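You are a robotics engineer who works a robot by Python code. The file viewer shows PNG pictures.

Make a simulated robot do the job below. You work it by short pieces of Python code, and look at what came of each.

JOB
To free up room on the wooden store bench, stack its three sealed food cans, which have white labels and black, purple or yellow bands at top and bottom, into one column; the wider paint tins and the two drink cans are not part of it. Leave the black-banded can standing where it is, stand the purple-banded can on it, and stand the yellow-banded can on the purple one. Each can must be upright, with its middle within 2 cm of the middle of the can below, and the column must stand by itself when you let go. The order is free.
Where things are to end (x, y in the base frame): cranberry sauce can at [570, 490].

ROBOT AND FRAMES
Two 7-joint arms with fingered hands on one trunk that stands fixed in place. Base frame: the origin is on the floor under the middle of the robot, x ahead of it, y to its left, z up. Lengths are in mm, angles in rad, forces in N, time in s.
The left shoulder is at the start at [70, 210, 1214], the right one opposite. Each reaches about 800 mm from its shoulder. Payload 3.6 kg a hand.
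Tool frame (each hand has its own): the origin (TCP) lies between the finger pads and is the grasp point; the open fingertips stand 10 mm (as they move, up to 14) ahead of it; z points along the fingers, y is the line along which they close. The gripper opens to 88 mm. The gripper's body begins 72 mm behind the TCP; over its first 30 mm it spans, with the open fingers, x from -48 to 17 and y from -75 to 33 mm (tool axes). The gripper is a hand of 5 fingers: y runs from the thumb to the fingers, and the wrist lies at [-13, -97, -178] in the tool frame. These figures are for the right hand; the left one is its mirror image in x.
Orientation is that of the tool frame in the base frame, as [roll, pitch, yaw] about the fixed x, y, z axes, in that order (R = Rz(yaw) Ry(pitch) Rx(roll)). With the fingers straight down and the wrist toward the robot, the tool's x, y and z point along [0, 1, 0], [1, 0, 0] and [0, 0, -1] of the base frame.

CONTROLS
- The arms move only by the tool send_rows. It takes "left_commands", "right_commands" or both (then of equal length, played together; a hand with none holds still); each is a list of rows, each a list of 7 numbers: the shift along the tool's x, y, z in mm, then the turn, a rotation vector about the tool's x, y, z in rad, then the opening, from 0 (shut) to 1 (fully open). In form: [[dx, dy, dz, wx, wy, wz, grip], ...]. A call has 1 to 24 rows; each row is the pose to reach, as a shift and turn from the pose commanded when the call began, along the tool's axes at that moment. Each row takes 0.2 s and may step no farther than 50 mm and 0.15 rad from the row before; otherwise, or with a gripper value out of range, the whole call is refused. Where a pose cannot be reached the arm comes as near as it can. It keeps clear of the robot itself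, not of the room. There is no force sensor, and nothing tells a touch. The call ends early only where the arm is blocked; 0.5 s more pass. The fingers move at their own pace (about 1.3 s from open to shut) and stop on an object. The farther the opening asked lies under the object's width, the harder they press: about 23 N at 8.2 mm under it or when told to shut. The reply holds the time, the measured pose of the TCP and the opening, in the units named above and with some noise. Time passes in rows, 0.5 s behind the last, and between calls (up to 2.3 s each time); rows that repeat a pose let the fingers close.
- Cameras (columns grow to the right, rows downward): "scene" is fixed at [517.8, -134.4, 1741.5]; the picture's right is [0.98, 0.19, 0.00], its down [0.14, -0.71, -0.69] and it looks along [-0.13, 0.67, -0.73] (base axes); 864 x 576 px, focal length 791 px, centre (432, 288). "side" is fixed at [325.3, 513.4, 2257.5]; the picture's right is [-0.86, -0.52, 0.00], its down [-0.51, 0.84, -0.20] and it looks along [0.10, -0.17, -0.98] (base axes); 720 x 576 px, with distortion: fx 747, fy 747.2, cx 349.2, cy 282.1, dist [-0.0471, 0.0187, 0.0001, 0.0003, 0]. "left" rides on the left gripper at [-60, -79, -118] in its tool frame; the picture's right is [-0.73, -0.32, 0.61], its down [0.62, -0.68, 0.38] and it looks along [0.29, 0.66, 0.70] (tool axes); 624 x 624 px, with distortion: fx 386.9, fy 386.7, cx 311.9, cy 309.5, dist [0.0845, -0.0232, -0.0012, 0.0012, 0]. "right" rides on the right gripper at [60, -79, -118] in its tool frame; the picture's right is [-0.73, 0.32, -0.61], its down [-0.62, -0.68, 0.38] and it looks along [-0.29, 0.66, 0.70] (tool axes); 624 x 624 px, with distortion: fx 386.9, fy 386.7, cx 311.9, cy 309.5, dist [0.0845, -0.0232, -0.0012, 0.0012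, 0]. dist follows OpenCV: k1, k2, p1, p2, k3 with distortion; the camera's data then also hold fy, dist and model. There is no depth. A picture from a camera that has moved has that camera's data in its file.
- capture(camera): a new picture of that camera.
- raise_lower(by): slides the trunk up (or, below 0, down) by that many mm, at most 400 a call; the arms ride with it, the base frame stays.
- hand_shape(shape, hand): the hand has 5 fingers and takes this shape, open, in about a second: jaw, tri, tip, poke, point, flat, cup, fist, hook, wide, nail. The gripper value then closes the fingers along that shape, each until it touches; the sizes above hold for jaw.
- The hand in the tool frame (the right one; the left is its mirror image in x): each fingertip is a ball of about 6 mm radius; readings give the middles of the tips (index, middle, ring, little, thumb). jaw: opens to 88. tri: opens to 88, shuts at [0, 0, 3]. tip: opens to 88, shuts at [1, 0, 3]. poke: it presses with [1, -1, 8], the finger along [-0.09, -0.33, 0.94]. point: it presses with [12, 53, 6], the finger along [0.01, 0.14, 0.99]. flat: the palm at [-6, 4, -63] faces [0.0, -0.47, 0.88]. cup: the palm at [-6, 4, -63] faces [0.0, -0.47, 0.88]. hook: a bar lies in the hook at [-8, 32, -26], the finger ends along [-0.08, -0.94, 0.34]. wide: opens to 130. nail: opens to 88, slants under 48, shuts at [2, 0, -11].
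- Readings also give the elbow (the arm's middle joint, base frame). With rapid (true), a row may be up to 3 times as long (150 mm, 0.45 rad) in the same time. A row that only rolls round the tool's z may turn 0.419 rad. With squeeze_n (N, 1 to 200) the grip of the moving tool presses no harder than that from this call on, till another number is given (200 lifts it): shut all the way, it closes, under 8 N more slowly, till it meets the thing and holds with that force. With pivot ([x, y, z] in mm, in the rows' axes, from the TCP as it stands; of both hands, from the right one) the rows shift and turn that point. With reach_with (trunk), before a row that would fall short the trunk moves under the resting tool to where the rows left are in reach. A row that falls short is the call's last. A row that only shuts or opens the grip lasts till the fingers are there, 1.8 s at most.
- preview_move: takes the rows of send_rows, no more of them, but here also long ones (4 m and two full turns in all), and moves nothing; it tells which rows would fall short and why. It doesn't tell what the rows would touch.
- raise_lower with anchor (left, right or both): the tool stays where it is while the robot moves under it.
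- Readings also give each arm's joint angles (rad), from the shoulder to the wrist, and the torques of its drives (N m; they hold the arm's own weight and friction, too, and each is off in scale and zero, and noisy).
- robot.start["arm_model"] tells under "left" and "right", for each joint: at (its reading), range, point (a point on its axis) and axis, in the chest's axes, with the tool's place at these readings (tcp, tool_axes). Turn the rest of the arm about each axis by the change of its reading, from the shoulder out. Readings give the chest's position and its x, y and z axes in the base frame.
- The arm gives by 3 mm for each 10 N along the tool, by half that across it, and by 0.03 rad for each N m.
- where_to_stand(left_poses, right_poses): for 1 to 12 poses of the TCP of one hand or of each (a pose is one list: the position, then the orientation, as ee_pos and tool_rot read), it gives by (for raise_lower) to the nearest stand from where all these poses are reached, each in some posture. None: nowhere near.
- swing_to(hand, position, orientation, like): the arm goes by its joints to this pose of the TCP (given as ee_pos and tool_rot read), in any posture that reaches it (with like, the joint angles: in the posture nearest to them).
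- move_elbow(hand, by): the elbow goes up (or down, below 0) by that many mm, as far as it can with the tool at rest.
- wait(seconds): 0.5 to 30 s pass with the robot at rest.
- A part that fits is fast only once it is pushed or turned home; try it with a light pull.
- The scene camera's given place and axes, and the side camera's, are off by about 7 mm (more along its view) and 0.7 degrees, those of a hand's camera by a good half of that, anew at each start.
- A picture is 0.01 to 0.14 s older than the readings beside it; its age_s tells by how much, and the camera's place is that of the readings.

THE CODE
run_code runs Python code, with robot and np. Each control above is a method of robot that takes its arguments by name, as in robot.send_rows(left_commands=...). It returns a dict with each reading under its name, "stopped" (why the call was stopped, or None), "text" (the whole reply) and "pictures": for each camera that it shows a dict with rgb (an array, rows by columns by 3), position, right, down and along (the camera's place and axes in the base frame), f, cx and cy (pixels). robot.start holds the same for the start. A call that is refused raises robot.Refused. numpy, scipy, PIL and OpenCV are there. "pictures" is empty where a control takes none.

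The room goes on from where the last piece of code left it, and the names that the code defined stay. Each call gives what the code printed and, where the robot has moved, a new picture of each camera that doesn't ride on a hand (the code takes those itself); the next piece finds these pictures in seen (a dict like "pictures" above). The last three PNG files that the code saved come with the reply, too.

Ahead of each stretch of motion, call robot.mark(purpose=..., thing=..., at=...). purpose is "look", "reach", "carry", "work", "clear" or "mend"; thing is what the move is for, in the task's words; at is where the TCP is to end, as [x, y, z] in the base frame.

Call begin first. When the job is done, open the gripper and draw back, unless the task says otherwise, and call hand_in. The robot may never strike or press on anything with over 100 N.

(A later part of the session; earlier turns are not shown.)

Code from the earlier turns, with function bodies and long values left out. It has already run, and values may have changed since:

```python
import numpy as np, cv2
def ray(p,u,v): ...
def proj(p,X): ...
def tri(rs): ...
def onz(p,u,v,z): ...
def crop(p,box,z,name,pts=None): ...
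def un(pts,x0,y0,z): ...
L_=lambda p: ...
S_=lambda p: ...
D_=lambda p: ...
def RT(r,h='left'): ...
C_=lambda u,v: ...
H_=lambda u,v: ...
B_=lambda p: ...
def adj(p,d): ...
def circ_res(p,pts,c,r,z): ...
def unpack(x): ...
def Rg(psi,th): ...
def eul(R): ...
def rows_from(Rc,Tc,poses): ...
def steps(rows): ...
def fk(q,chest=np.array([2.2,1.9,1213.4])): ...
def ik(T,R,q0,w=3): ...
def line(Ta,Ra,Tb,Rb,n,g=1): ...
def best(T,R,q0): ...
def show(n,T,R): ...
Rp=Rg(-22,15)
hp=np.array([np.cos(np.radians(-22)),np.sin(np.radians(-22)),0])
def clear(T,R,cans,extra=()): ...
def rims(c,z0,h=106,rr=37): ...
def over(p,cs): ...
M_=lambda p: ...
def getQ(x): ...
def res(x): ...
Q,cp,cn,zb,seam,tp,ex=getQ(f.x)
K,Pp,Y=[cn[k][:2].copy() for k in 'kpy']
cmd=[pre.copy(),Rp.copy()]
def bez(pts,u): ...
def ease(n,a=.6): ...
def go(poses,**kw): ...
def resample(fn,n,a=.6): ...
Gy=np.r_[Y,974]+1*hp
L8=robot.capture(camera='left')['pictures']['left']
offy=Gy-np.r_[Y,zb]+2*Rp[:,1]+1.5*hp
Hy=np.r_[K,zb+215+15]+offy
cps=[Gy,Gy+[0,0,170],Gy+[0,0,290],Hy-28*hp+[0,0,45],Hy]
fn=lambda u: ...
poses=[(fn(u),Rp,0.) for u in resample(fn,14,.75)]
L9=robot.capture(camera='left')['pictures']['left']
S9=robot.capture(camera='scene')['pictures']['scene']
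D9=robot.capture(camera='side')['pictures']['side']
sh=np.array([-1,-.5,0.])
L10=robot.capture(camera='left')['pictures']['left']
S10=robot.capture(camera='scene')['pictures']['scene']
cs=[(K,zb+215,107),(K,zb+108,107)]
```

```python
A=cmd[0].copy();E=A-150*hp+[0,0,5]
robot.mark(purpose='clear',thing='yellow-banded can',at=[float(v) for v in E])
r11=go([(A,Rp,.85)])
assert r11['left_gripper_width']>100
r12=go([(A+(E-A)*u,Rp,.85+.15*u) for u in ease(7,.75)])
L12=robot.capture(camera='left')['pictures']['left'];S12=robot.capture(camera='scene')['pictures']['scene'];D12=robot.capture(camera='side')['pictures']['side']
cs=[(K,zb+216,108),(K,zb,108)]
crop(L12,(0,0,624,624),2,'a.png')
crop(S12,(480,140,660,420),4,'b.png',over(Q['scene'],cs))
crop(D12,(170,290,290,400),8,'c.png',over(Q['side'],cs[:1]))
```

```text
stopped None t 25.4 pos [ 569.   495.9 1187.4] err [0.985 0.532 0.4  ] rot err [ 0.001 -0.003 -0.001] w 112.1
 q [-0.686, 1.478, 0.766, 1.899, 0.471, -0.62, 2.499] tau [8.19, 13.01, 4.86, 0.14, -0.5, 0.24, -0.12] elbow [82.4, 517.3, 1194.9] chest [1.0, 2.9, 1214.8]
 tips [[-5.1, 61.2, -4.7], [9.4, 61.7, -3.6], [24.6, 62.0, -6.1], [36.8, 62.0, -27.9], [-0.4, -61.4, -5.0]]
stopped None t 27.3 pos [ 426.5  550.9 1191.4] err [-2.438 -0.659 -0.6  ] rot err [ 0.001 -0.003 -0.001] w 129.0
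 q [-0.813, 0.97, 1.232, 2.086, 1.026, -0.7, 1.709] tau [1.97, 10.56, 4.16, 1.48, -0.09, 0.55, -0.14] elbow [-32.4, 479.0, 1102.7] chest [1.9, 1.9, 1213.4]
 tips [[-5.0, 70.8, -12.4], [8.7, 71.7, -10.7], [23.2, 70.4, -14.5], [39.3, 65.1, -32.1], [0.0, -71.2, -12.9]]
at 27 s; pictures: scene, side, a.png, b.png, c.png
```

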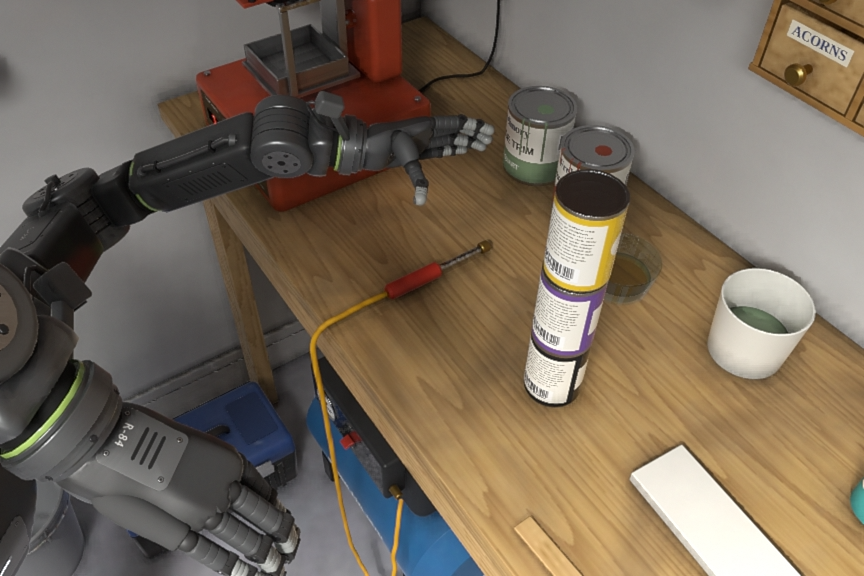

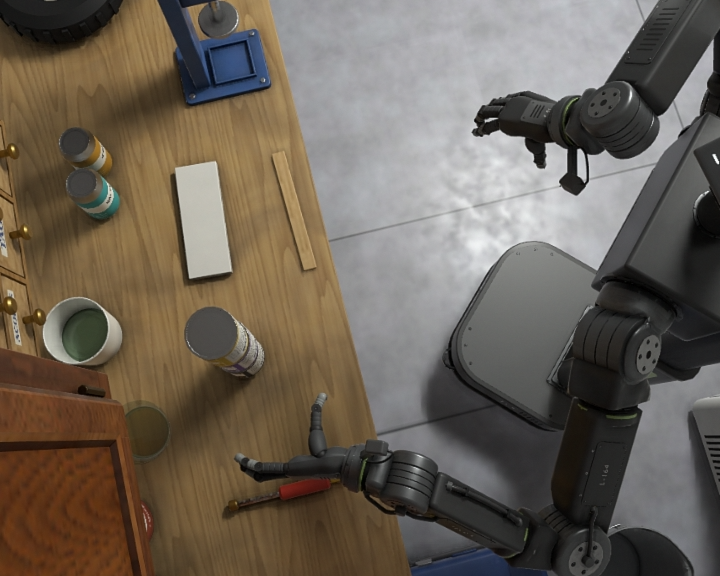

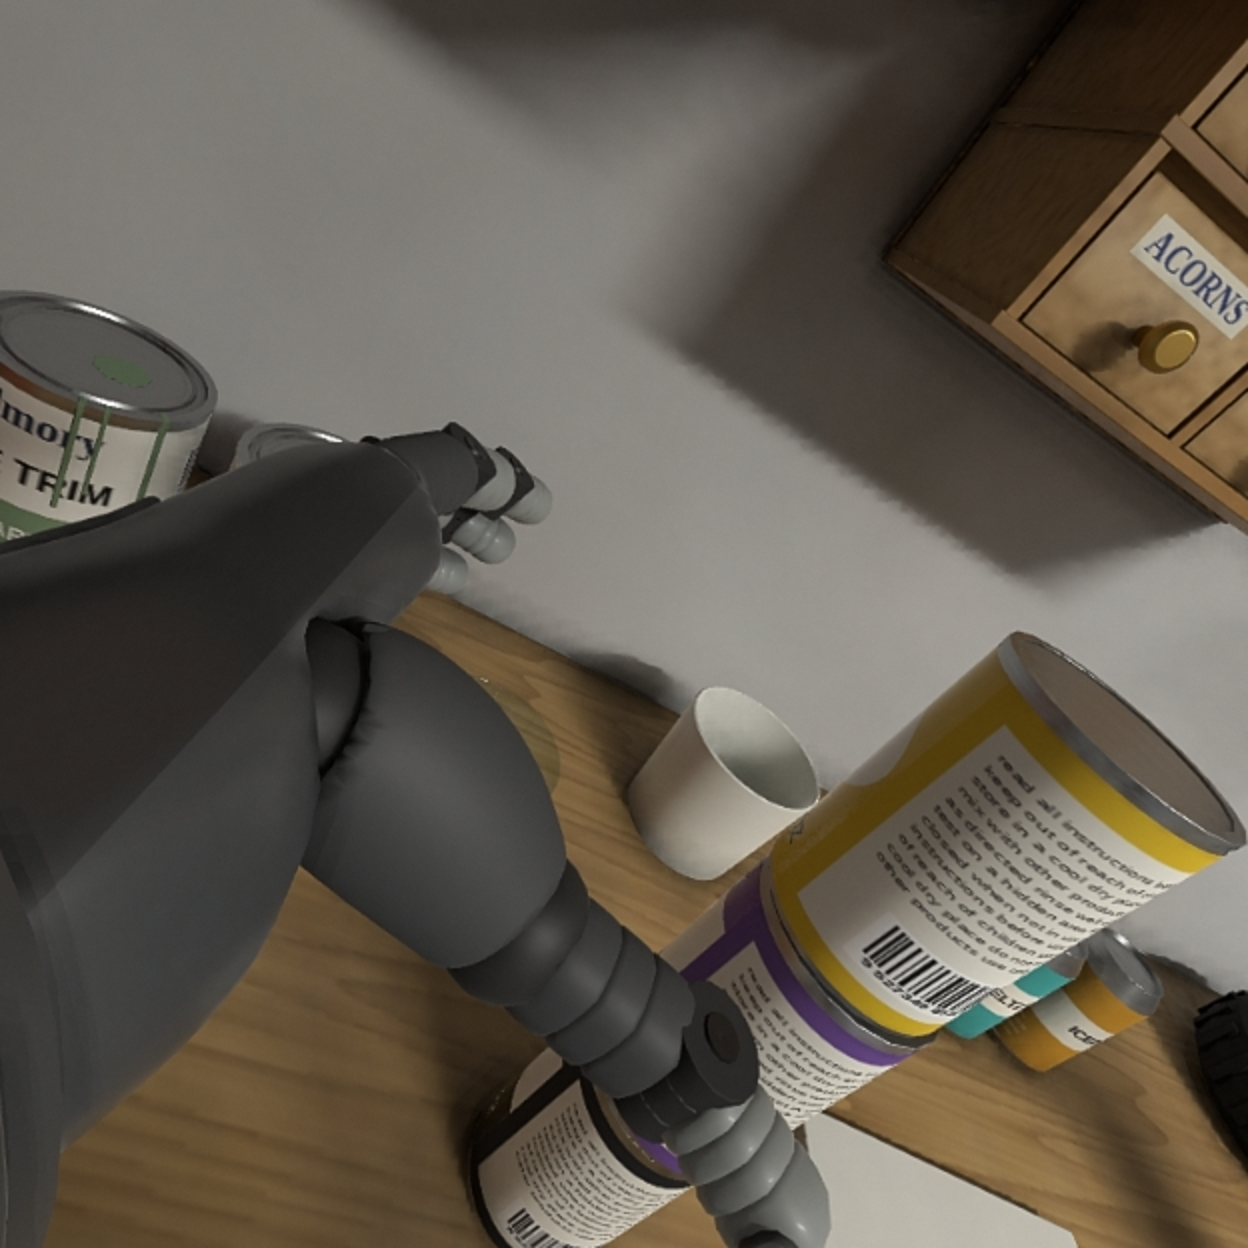

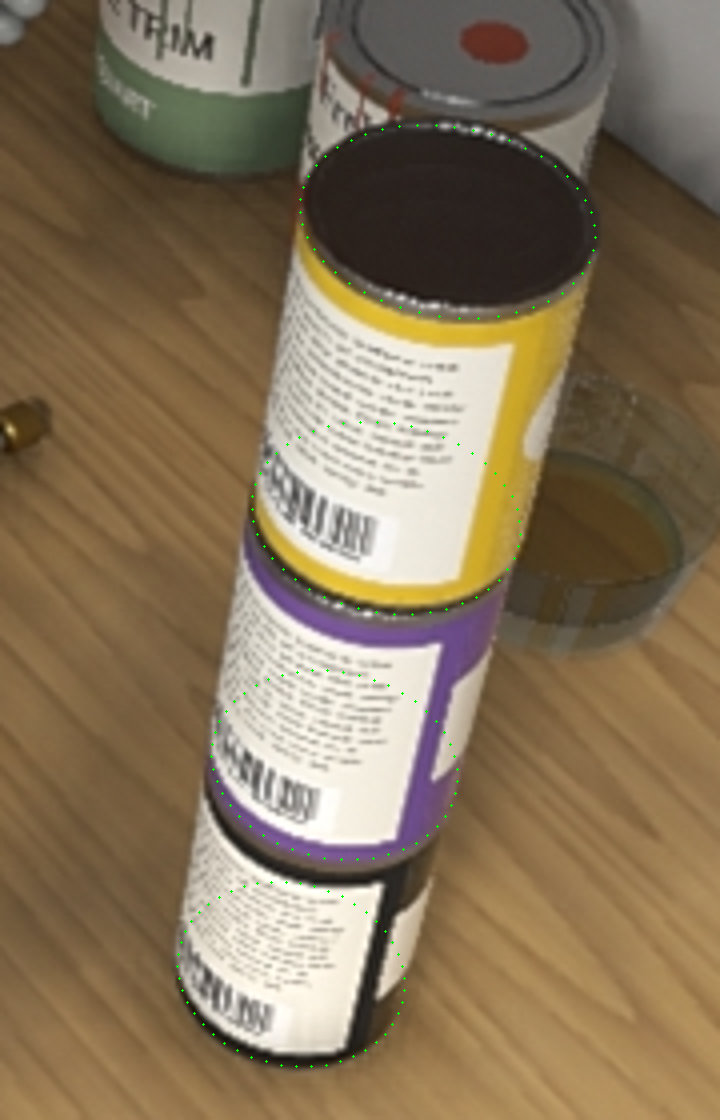

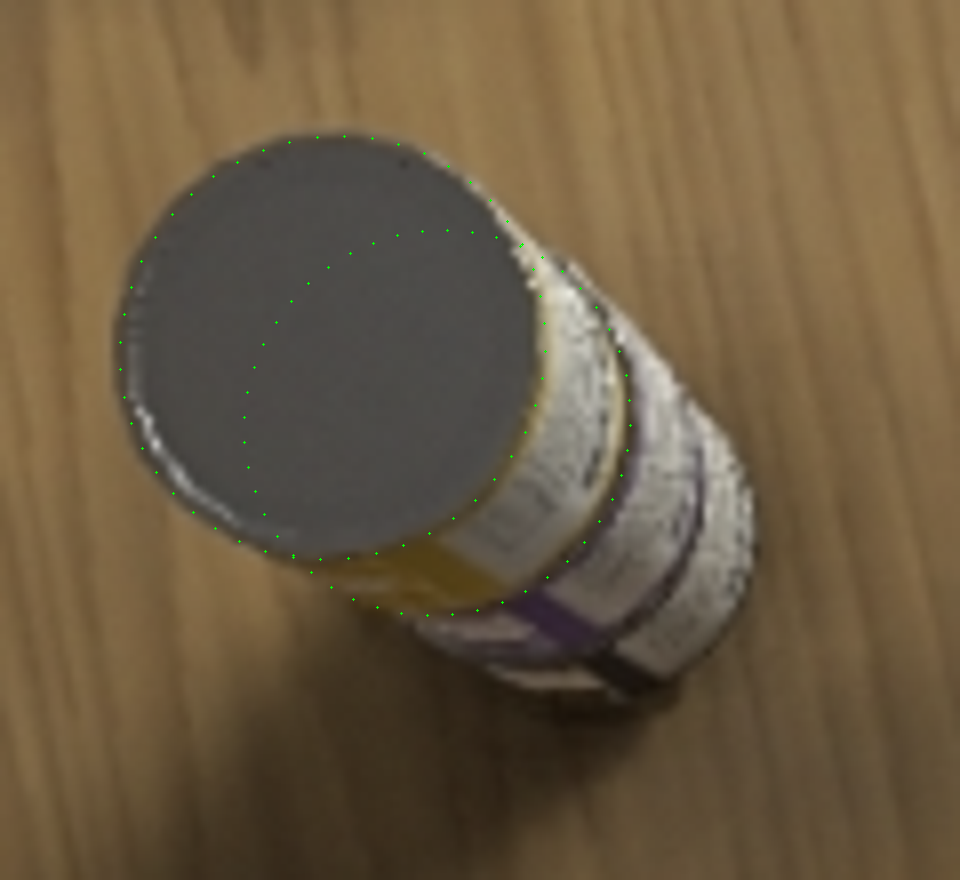

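Request:
hand_in()

```text
Handed in.
```

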